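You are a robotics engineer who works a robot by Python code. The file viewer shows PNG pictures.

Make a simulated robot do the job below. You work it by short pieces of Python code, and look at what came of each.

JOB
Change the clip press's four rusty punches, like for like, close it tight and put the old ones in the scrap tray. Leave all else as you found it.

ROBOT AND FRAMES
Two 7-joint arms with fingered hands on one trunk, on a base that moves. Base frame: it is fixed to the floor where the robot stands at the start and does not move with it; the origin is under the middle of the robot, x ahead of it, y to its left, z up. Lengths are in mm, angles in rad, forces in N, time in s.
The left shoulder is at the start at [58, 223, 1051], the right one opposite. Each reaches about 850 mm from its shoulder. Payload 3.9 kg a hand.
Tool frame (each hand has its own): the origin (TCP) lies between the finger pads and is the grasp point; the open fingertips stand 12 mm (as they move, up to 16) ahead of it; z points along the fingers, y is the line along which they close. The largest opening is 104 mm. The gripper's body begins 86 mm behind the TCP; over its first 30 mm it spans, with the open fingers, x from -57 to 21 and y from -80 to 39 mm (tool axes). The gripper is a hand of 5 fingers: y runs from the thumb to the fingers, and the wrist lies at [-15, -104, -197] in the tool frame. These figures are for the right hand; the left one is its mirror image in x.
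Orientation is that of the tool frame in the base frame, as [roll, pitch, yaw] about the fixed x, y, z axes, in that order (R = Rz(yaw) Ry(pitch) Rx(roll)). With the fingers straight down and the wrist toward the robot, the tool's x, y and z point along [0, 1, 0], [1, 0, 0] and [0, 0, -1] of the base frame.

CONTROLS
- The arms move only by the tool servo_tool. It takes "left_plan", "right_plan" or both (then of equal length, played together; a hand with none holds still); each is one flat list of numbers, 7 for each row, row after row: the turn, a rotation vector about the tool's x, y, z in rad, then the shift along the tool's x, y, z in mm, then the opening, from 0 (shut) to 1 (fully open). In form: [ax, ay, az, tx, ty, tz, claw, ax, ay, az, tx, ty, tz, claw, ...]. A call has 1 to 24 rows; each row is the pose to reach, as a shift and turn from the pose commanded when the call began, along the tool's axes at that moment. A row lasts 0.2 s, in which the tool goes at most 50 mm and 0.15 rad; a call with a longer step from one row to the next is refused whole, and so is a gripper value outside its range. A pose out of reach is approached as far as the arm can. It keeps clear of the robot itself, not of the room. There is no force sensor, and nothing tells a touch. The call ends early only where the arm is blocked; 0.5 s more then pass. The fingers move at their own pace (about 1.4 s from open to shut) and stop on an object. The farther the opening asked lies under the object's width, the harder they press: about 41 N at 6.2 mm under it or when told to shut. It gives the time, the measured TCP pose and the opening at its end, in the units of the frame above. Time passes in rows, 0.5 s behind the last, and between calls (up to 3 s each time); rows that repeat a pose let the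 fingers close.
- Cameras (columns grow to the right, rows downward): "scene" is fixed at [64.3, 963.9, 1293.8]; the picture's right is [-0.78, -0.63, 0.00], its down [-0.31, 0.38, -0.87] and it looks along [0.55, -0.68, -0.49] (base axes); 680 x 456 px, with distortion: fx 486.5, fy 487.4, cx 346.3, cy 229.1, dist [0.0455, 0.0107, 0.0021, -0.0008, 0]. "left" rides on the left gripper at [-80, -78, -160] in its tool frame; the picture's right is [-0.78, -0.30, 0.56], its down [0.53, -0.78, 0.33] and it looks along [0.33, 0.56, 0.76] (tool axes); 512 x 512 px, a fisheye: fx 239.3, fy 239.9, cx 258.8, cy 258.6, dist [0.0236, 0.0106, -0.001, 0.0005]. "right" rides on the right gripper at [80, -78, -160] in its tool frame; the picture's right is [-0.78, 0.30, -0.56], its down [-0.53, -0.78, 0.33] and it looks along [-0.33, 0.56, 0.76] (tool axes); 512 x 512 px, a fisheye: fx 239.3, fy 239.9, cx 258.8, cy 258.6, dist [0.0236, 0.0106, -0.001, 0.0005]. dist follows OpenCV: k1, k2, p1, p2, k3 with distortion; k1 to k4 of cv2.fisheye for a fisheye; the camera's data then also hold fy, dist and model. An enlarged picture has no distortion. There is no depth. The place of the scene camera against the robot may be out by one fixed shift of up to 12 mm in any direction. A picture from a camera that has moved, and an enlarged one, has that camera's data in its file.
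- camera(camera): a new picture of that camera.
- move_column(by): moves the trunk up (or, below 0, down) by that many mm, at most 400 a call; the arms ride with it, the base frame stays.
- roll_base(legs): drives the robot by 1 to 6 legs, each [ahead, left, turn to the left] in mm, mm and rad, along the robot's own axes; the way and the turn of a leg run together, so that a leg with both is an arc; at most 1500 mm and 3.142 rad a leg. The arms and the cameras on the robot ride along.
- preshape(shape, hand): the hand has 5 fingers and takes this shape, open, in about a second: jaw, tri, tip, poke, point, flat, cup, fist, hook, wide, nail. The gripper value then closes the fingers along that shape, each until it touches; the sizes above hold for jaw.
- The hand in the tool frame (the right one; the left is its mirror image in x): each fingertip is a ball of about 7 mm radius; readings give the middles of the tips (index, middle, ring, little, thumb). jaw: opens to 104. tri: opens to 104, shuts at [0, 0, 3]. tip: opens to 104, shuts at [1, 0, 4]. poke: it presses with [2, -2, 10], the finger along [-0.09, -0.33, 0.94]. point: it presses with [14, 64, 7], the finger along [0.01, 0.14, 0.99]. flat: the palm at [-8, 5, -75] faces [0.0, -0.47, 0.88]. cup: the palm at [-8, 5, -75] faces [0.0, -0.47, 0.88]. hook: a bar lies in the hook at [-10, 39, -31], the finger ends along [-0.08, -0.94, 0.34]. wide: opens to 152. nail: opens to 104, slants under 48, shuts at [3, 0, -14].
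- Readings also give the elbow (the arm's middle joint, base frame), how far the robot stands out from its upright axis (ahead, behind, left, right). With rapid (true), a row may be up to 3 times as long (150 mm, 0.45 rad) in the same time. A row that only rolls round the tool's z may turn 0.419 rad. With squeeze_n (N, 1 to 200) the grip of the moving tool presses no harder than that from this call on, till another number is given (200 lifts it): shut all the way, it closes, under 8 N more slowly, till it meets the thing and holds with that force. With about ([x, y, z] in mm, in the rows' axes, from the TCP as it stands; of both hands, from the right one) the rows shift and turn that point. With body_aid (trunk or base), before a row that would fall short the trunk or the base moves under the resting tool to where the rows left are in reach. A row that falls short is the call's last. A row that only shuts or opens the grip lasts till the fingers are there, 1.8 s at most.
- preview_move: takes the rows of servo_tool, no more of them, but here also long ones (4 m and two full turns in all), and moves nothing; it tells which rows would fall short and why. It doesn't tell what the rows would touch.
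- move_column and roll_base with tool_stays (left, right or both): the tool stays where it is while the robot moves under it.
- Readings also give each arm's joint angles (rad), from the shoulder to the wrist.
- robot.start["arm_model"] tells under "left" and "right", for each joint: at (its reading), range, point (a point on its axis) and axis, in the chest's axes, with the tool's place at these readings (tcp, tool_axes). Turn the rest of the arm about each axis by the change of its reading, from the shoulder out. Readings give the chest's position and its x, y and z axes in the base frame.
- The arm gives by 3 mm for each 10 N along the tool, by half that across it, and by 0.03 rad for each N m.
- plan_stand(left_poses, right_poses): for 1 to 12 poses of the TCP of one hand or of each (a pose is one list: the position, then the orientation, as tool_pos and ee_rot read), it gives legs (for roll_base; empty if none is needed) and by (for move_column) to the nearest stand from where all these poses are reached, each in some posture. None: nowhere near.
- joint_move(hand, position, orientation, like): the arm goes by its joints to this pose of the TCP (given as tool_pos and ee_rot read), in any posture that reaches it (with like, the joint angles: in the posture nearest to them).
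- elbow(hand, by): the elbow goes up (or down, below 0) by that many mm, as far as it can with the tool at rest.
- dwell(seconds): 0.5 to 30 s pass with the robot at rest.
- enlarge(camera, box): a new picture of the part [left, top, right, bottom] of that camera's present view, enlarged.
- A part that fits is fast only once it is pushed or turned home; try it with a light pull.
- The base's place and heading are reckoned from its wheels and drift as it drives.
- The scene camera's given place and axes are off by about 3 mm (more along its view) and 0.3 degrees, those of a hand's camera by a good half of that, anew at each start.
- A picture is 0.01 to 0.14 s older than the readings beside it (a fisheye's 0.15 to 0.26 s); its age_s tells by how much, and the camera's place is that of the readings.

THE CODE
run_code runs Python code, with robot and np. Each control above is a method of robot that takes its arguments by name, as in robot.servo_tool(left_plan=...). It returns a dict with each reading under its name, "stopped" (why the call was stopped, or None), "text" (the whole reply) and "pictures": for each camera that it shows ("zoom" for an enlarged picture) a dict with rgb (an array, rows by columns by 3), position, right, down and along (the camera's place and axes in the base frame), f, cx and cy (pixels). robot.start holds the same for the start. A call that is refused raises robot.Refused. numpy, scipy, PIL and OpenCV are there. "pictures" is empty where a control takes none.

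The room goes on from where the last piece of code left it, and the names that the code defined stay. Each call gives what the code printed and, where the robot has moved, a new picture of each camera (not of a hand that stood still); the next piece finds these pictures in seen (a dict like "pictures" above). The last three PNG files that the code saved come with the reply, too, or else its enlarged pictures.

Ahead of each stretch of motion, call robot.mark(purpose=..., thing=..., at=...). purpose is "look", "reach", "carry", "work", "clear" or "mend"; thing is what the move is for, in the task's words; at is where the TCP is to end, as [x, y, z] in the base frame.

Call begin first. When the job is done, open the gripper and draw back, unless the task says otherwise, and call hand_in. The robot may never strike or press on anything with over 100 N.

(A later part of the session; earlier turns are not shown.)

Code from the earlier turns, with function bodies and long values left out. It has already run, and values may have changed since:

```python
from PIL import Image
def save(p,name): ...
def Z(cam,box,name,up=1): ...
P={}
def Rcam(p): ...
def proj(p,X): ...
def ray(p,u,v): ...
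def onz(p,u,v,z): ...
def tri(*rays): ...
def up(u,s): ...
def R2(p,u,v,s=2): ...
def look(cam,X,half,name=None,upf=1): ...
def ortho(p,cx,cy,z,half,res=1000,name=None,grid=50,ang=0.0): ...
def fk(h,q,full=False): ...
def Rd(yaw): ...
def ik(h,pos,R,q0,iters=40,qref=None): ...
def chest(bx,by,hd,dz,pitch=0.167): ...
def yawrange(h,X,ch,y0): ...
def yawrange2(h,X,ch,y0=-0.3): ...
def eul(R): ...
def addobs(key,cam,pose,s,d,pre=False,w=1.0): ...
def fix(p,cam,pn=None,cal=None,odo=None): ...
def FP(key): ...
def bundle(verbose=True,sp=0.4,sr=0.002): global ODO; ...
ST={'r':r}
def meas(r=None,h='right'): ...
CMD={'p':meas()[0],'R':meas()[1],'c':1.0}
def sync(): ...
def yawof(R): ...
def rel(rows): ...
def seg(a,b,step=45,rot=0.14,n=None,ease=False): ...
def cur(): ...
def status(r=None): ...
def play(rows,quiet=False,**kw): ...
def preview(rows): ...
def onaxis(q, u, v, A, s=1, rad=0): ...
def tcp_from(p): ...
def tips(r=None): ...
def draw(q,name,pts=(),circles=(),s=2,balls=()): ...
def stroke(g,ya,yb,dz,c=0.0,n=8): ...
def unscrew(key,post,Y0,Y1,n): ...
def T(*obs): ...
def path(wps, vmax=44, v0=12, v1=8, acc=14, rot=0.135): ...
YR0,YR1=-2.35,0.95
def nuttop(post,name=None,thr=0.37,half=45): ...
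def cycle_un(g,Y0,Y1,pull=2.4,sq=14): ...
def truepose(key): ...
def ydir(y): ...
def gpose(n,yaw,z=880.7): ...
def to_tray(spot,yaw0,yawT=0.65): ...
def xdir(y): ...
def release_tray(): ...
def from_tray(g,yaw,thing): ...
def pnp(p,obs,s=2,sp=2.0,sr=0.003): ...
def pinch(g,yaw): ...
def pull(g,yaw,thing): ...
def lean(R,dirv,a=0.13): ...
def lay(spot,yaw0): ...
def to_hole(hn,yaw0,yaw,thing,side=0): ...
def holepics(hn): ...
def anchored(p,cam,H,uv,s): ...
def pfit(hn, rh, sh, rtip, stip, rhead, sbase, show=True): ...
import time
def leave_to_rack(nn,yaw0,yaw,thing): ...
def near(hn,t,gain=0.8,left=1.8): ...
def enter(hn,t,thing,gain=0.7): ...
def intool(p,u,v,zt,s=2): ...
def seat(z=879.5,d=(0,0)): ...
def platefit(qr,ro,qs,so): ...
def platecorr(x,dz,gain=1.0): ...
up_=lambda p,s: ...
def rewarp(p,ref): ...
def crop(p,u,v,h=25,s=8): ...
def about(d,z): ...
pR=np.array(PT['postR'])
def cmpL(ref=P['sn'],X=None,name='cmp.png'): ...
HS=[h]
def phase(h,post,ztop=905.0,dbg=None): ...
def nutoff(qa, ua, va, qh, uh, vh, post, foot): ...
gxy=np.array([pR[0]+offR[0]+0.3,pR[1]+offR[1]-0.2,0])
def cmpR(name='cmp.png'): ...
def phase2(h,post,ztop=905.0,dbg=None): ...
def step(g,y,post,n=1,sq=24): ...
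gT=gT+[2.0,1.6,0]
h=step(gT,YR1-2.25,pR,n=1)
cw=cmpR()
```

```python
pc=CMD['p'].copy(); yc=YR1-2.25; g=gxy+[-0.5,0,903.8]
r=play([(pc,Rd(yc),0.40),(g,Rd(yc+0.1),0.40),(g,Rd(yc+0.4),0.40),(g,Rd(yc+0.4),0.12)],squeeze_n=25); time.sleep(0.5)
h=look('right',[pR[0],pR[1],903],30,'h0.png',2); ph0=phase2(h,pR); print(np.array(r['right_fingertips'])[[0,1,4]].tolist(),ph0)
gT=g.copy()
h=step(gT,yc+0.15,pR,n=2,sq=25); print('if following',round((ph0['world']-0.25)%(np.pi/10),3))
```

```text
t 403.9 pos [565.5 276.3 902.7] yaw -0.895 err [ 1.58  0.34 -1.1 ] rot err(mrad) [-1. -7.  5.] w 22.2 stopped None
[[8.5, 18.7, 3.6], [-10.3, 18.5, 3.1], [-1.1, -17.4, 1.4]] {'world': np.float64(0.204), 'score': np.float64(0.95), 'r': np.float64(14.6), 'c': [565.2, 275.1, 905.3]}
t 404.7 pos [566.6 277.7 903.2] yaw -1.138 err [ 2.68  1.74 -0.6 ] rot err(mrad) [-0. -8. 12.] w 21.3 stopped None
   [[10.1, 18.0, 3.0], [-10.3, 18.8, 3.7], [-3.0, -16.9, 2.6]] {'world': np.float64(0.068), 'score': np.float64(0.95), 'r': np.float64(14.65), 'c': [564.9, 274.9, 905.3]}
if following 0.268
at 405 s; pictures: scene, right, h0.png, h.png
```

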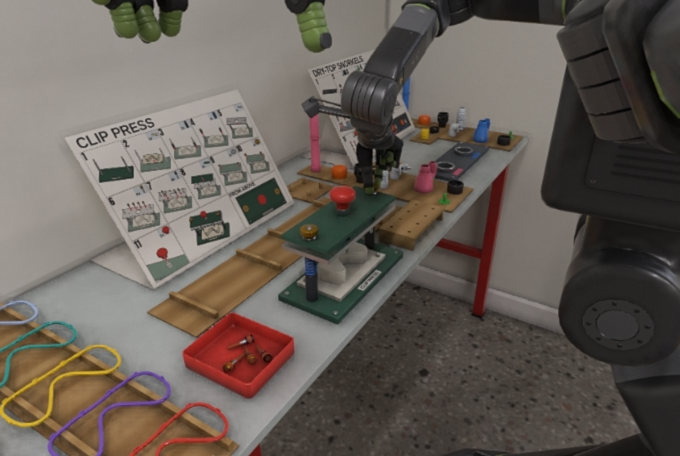

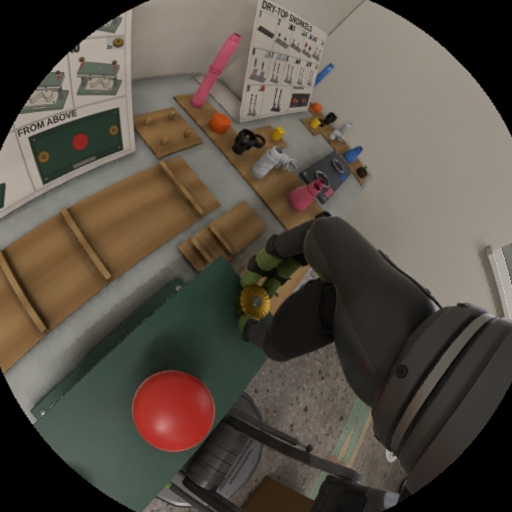

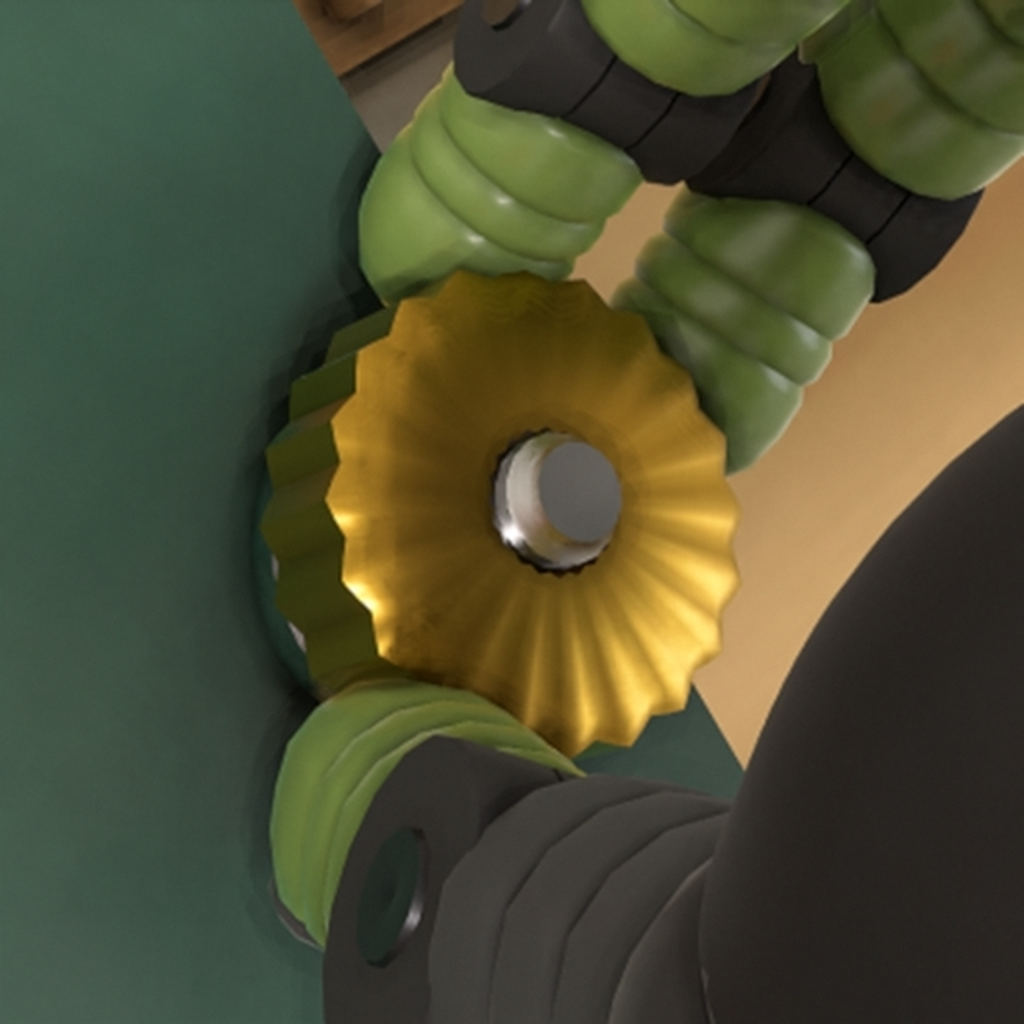

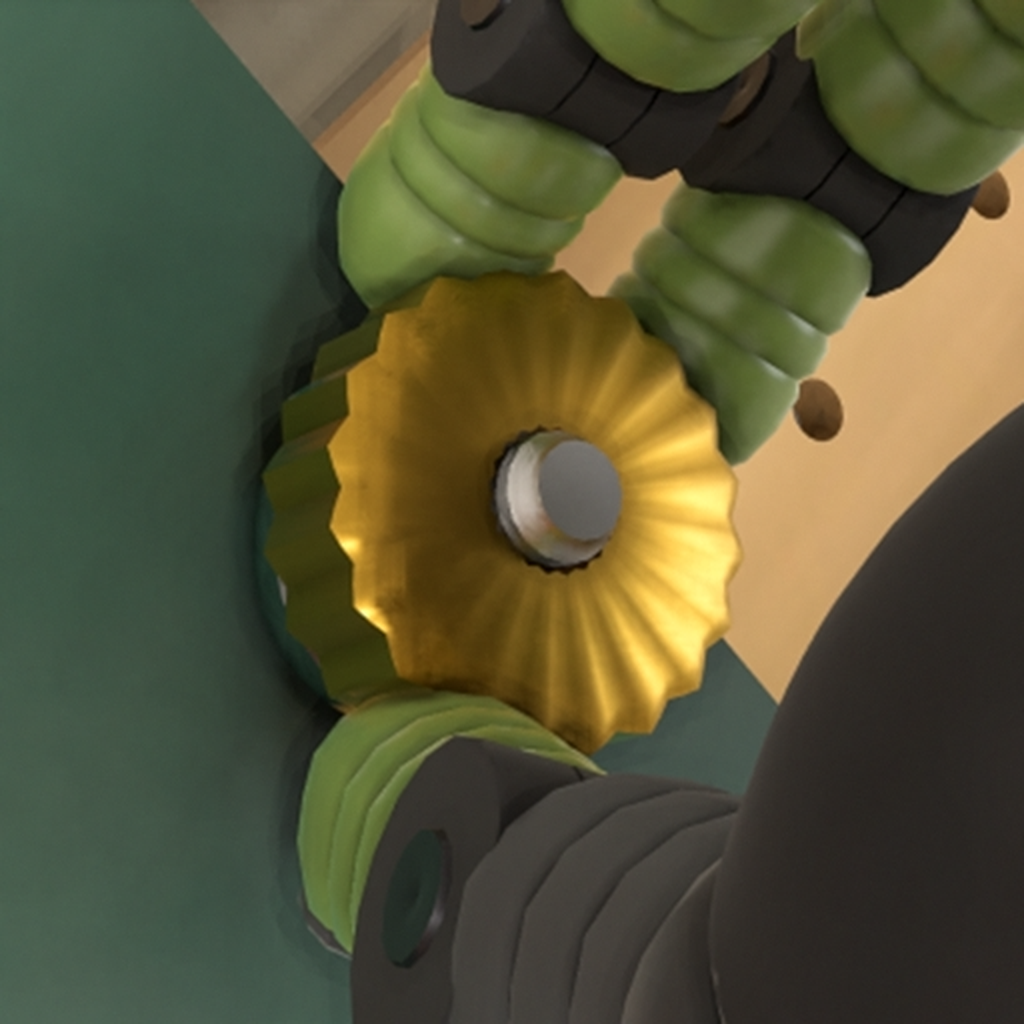

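```python
h=step(gT,yc-0.1,pR,n=2,sq=25); print('if following',round((0.068-0.25)%(np.pi/10),3))
cw=cmpR()
```

```text
t 405.5 pos [566.7 277.4 903.1] yaw -1.394 err [ 2.78  1.44 -0.7 ] rot err(mrad) [-3. -7.  6.] w 20.9 stopped None
   [[10.1, 18.0, 3.0], [-9.5, 17.4, 4.0], [-2.1, -17.2, 1.9]] {'world': np.float64(0.136), 'score': np.float64(0.97), 'r': np.float64(14.5), 'c': [566.4, 276.7, 905.3]}
if following 0.132
at 406 s; pictures: scene, right, h.png, cmp.png
```

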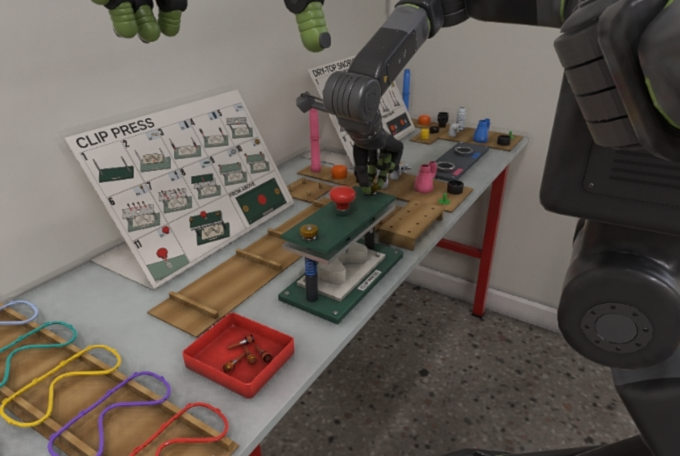

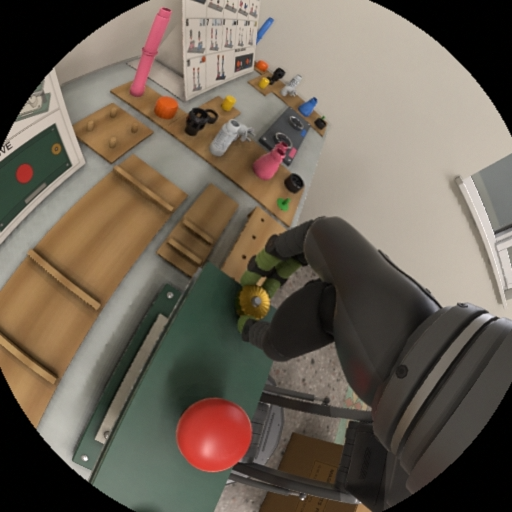

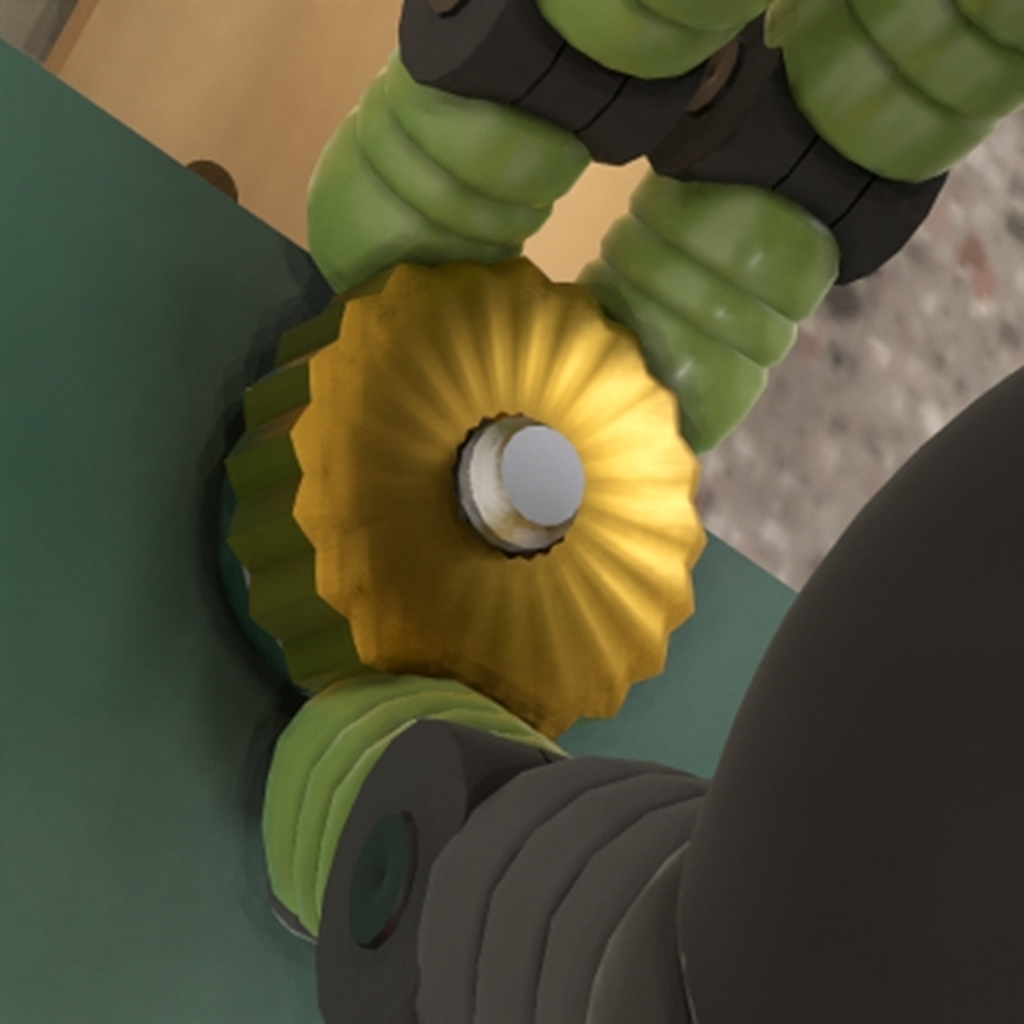

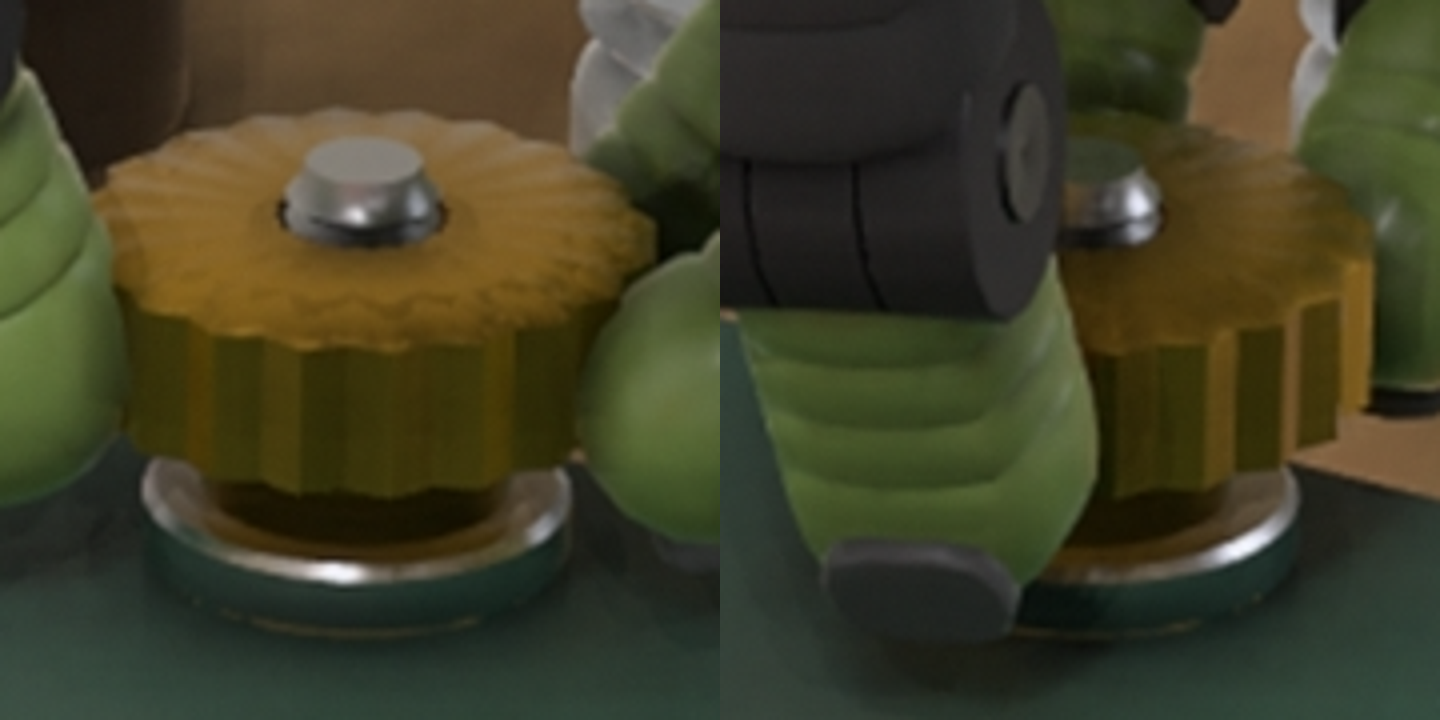

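```python
prev=0.136; y=yc-0.1
for i in range(3):
    y-=0.25
    h=step(gT,y,pR,n=2,sq=25); ph=phase2(h,pR)['world']; mv=(prev-ph+0.03)%(np.pi/10)-0.03; prev=ph
    t=np.array(ST['r']['right_fingertips'])[[0,1,4]]
    print('   moved',round(mv,3))
    if mv<0.12 or abs(t[2,0])>4.5: break
cw=cmpR()
```

```text
t 406.3 pos [567.  277.5 903. ] yaw -1.642 err [ 3.08  1.54 -0.8 ] rot err(mrad) [-4. -8.  8.] w 20.8 stopped None
   [[10.1, 18.0, 3.0], [-9.5, 17.4, 4.0], [-2.1, -17.2, 1.9]] {'world': np.float64(0.196), 'score': np.float64(0.98), 'r': np.float64(14.55), 'c': [565.7, 276.4, 905.3]}
   moved 0.254
t 407.2 pos [566.9 277.2 903.2] yaw -1.892 err [ 2.98  1.24 -0.6 ] rot err(mrad) [-2. -5.  8.] w 19.7 stopped None
   [[10.1, 18.0, 3.0], [-9.5, 17.4, 4.0], [-1.2, -16.1, 1.5]] {'world': np.float64(0.256), 'score': np.float64(0.97), 'r': np.float64(14.5), 'c': [565.9, 275.9, 905.3]}
   moved 0.254
t 408.0 pos [566.2 277.  903.5] yaw -2.142 err [ 2.28  1.04 -0.3 ] rot err(mrad) [-9. -3.  8.] w 19.3 stopped None
   [[10.1, 18.0, 3.0], [-9.5, 17.4, 4.0], [-1.2, -16.1, 1.5]] {'world': np.float64(0.004), 'score': np.float64(0.97), 'r': np.float64(14.35), 'c': [565.0, 277.6, 905.3]}
   moved 0.252
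at 408 s; pictures: scene, right, h.png, cmp.png
```

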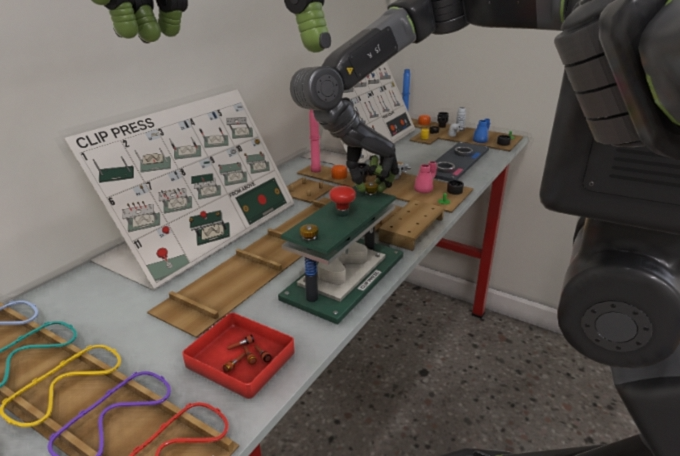

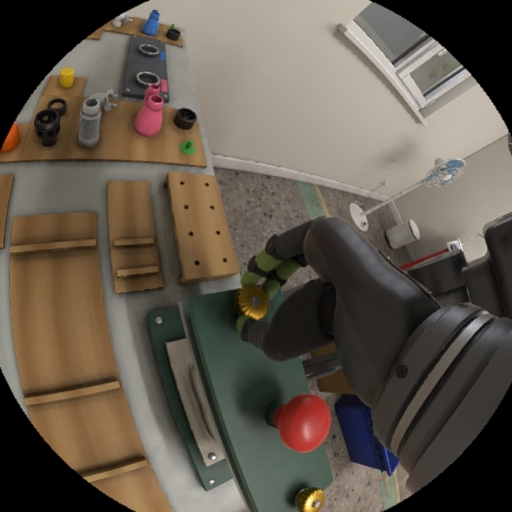

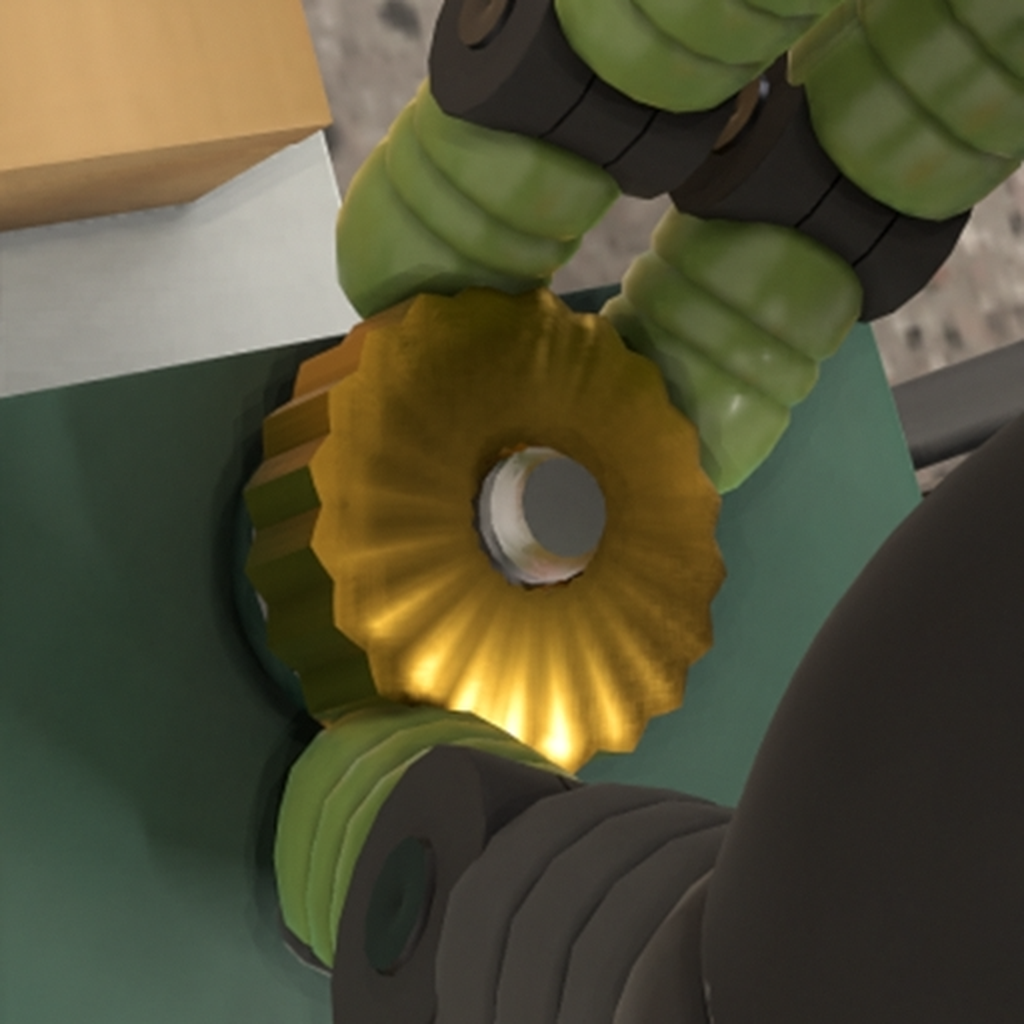

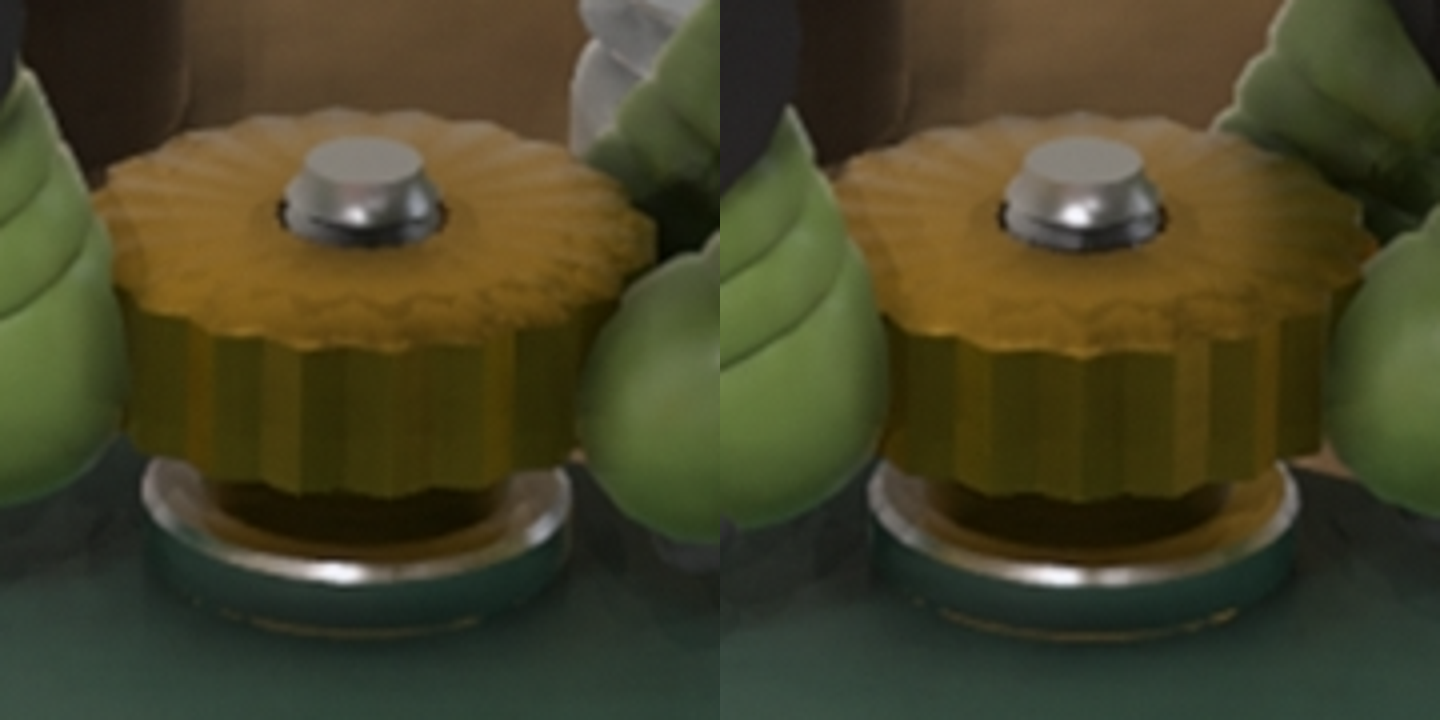

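```python
cl=cmpL(name='cmpL.png')
def edge(pa,pb,u,v,hw=30,hh=45,s=5):
    f=lambda p:np.array(Image.fromarray(p['rgb'][v-hh:v+hh,u-hw:u+hw]).resize((2*hw*s,2*hh*s),Image.BICUBIC)); return np.hstack([f(pa),f(pb)])
top=np.hstack([edge(P['sn'],cl,112,262,28,65,4),edge(P['sn'],cl,480,386,28,65,4),edge(P['sR_tight'],cw,580,360,28,65,4)])
Image.fromarray(top).save('edges.png')
c=look('scene',[553,378,860],130,'c.png',1.6)
```

```text
at 408 s; pictures: cmpL.png, edges.png, c.png
```

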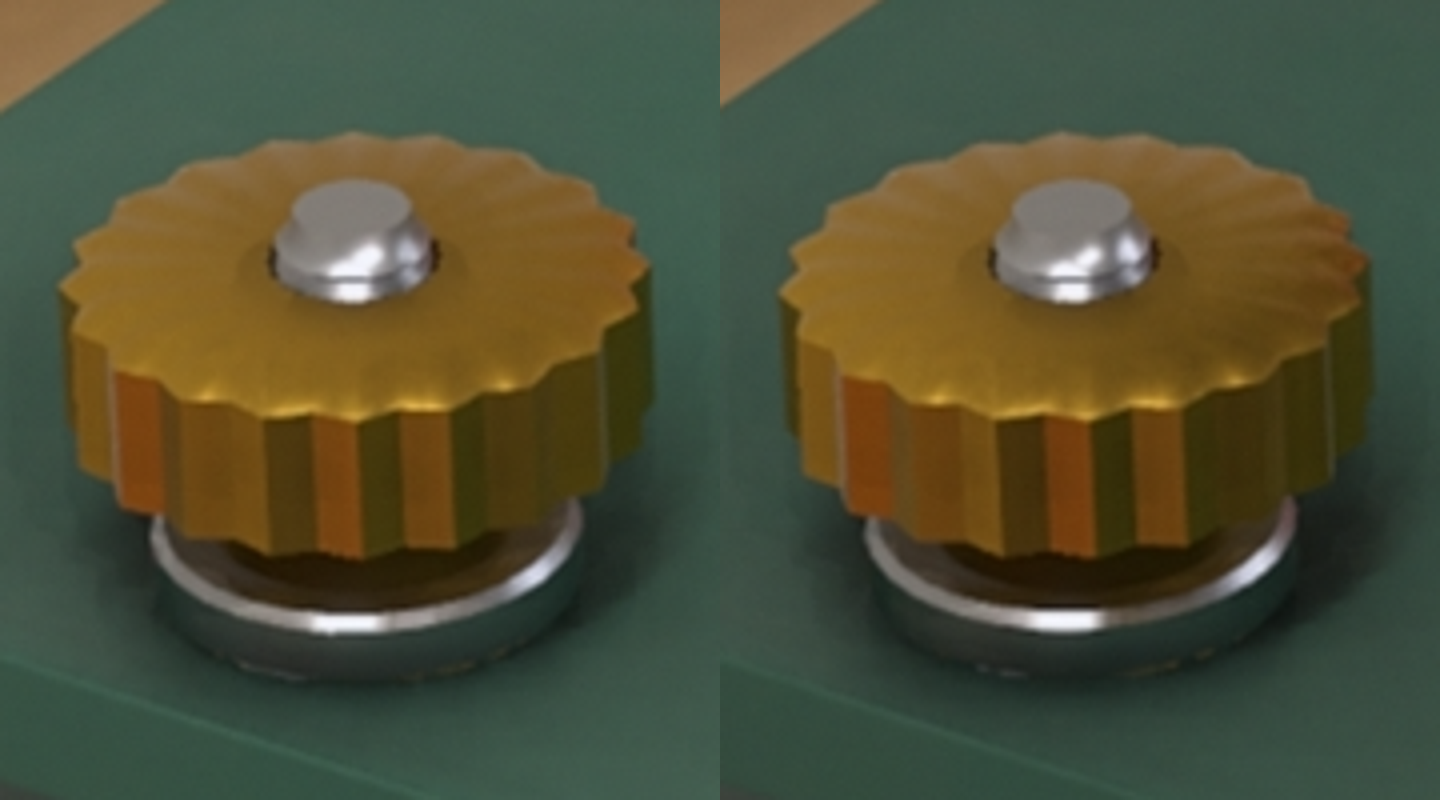

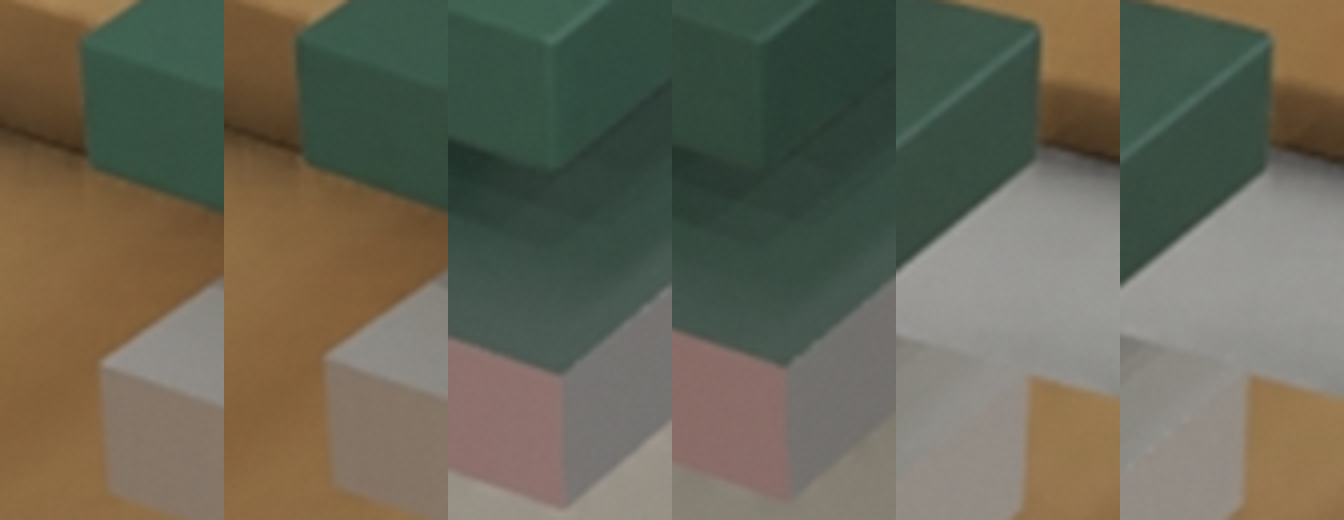

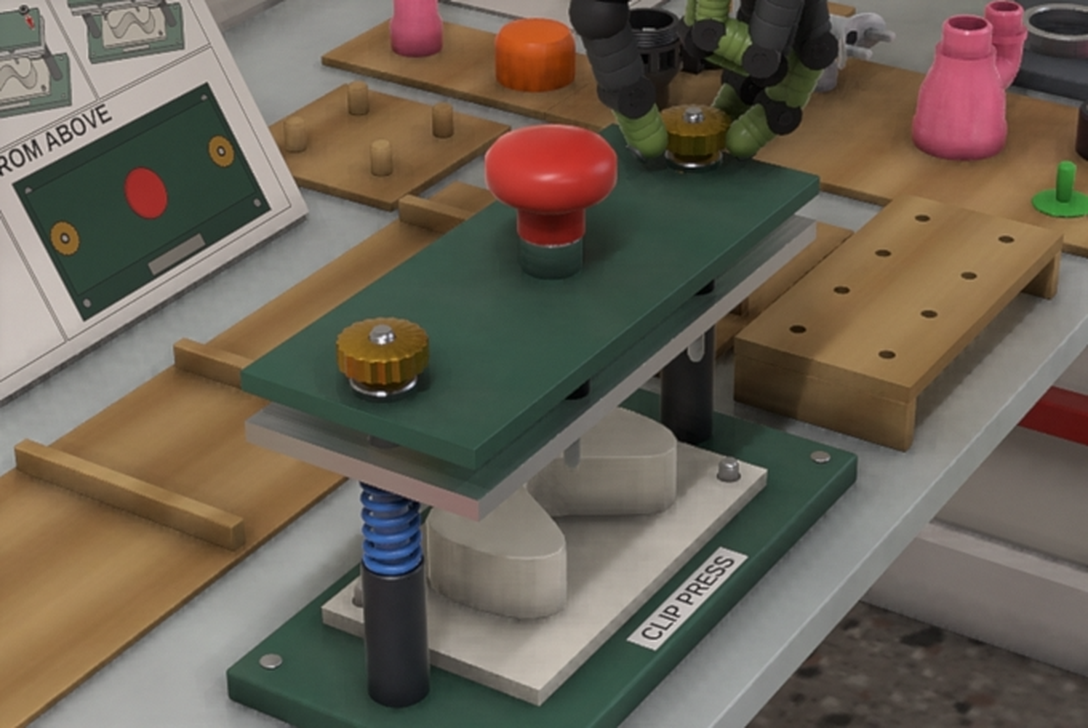

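```python
pc=CMD['p'].copy(); yc=-2.15; yb=-0.1; g=gxy+[-0.3,0,903.5]
rows=[(pc,Rd(yc+0.05),0.40)]+stroke(pc,yc+0.05,yb,0,0.40,5)+[(g,Rd(yb),0.12)]
r=play(rows,squeeze_n=25); time.sleep(0.5)
h=look('right',[pR[0],pR[1],903],30,'h0.png',2); ph0=phase2(h,pR); print(np.array(r['right_fingertips'])[[0,1,4]].tolist(),ph0)
gT=g.copy()
h=step(gT,yb-0.6,pR,n=3,sq=25); print('if following',round((ph0['world']-0.6)%(np.pi/10),3))
```

```text
t 410.9 pos [564.6 278.1 901.5] yaw -0.093 err [ 0.48  2.14 -2.  ] rot err(mrad) [ 1. -5.  7.] w 23.5 stopped None
[[7.6, 16.6, 2.7], [-11.0, 19.5, 3.7], [1.4, -18.2, 2.4]] {'world': np.float64(0.02), 'score': np.float64(0.77), 'r': np.float64(14.35), 'c': [565.2, 276.3, 905.3]}
t 412.0 pos [567.7 281.4 901.9] yaw -0.687 err [ 3.58  5.44 -1.6 ] rot err(mrad) [ 0. -6. 13.] w 21.1 stopped None
   [[9.0, 15.1, 2.5], [-8.0, 21.4, 4.1], [-4.3, -17.0, 2.0]] {'world': np.float64(0.064), 'score': np.float64(0.63), 'r': np.float64(14.55), 'c': [565.1, 274.5, 905.3]}
if following 0.048
at 412 s; pictures: scene, right, h0.png, h.png
```

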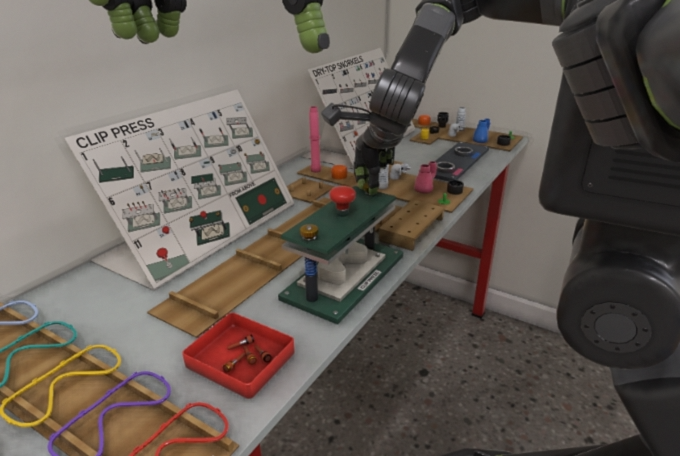

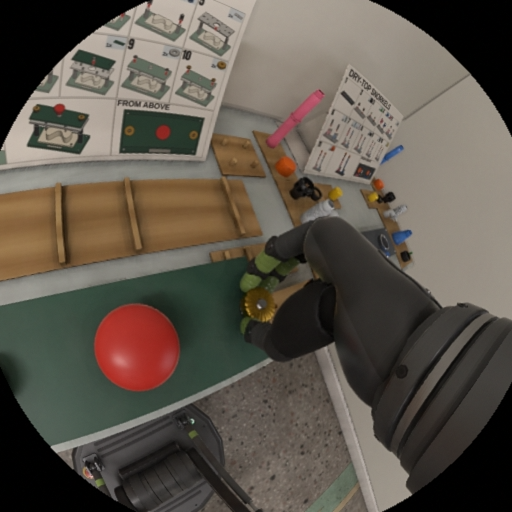

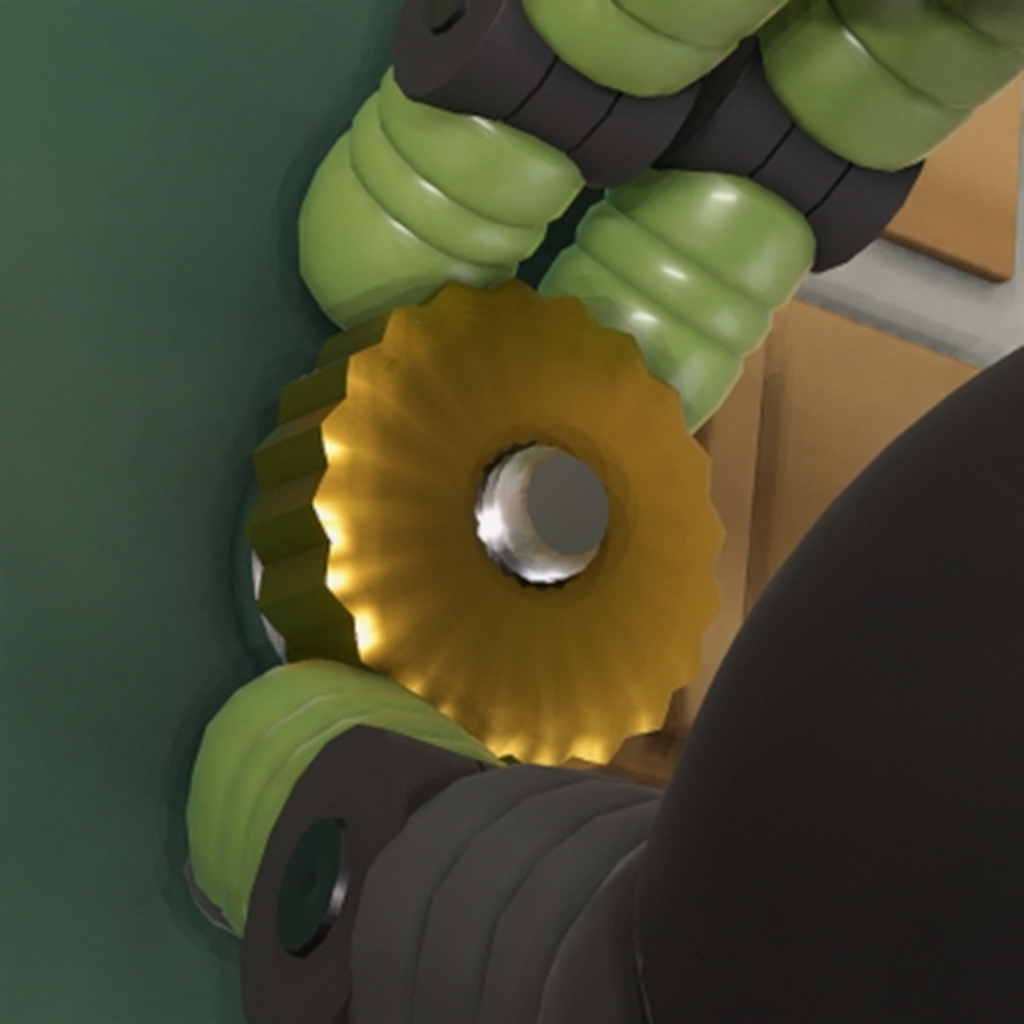

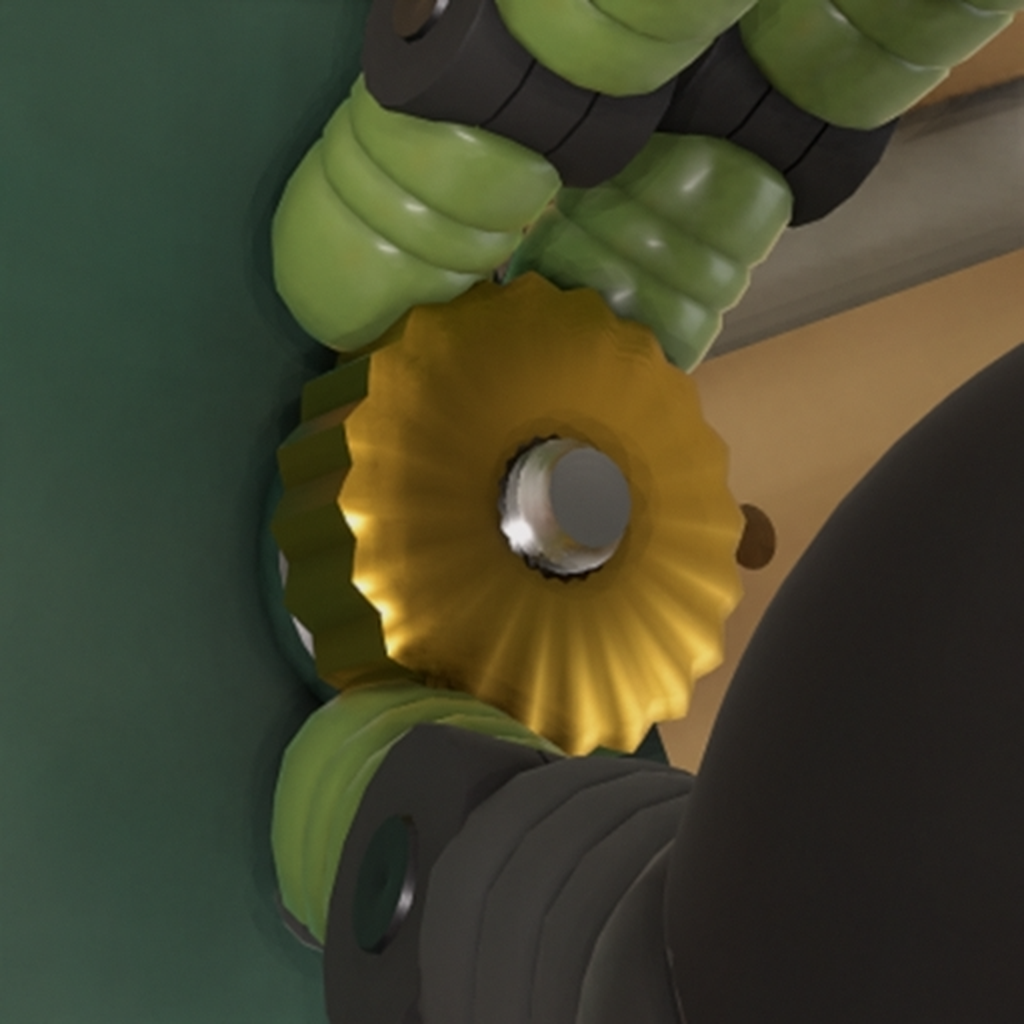

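```python
def gof(base,y,b=1.2): return base-b*Rd(y)[:,0]
def tstep(base,y,post,n=2,sq=25):
    y0=yawof(CMD['R']); y0+=2*np.pi*np.round((y-y0)/(2*np.pi))
    r=play([(gof(base,y0+(y-y0)*t),Rd(y0+(y-y0)*t),0.12) for t in np.arange(1,n+1)/n],squeeze_n=sq); time.sleep(0.6)
    h=look('right',[post[0],post[1],903],30,'h.png',2); HS.append(h); ph=phase2(h,post)
    print('  ',np.array(r['right_fingertips'])[[0,1,4]].tolist(),ph); return h,ph['world']
pc=CMD['p'].copy(); base=np.array([563.9,276.0,903.6]); yb=-0.7
r=play([(pc,Rd(yb),0.40),(gof(base,yb),Rd(yb),0.40),(gof(base,yb),Rd(yb),0.12)],squeeze_n=25); time.sleep(0.5)
h=look('right',[pR[0],pR[1],903],30,'h0.png',2); ph0=phase2(h,pR); print(np.array(r['right_fingertips'])[[0,1,4]].tolist(),ph0)
prev=ph0['world']; y=yb; tot=0
for i in range(3):
    y-=0.27
    h,ph=tstep(base,y,pR); mv=(prev-ph+0.03)%(np.pi/10)-0.03; prev=ph; tot+=mv
    t=np.array(ST['r']['right_fingertips'])[[0,1,4]]
    print('   moved',round(mv,3))
    if (i and mv<0.12) or abs(t[2,0])>4.0: break
cw=cmpR()
```

```text
t 414.5 pos [565.4 277.  902.2] yaw -0.695 err [ 2.27  1.92 -1.4 ] rot err(mrad) [-5. -2.  5.] w 23.3 stopped None
[[9.0, 19.9, 3.2], [-9.0, 18.3, 3.5], [0.2, -16.4, 1.7]] {'world': np.float64(0.048), 'score': np.float64(0.87), 'r': np.float64(14.6), 'c': [564.5, 274.9, 905.3]}
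t 415.5 pos [565.1 277.2 902. ] yaw -0.958 err [ 2.19  1.88 -1.6 ] rot err(mrad) [ 1. -8. 12.] w 22.7 stopped None
   [[9.7, 18.4, 3.2], [-8.4, 19.3, 3.9], [-4.3, -17.3, 2.4]] {'world': np.float64(0.032), 'score': np.float64(0.96), 'r': np.float64(14.55), 'c': [565.6, 275.1, 905.3]}
   moved 0.016
at 415 s; pictures: scene, right, h0.png, h.png, cmp.png
```

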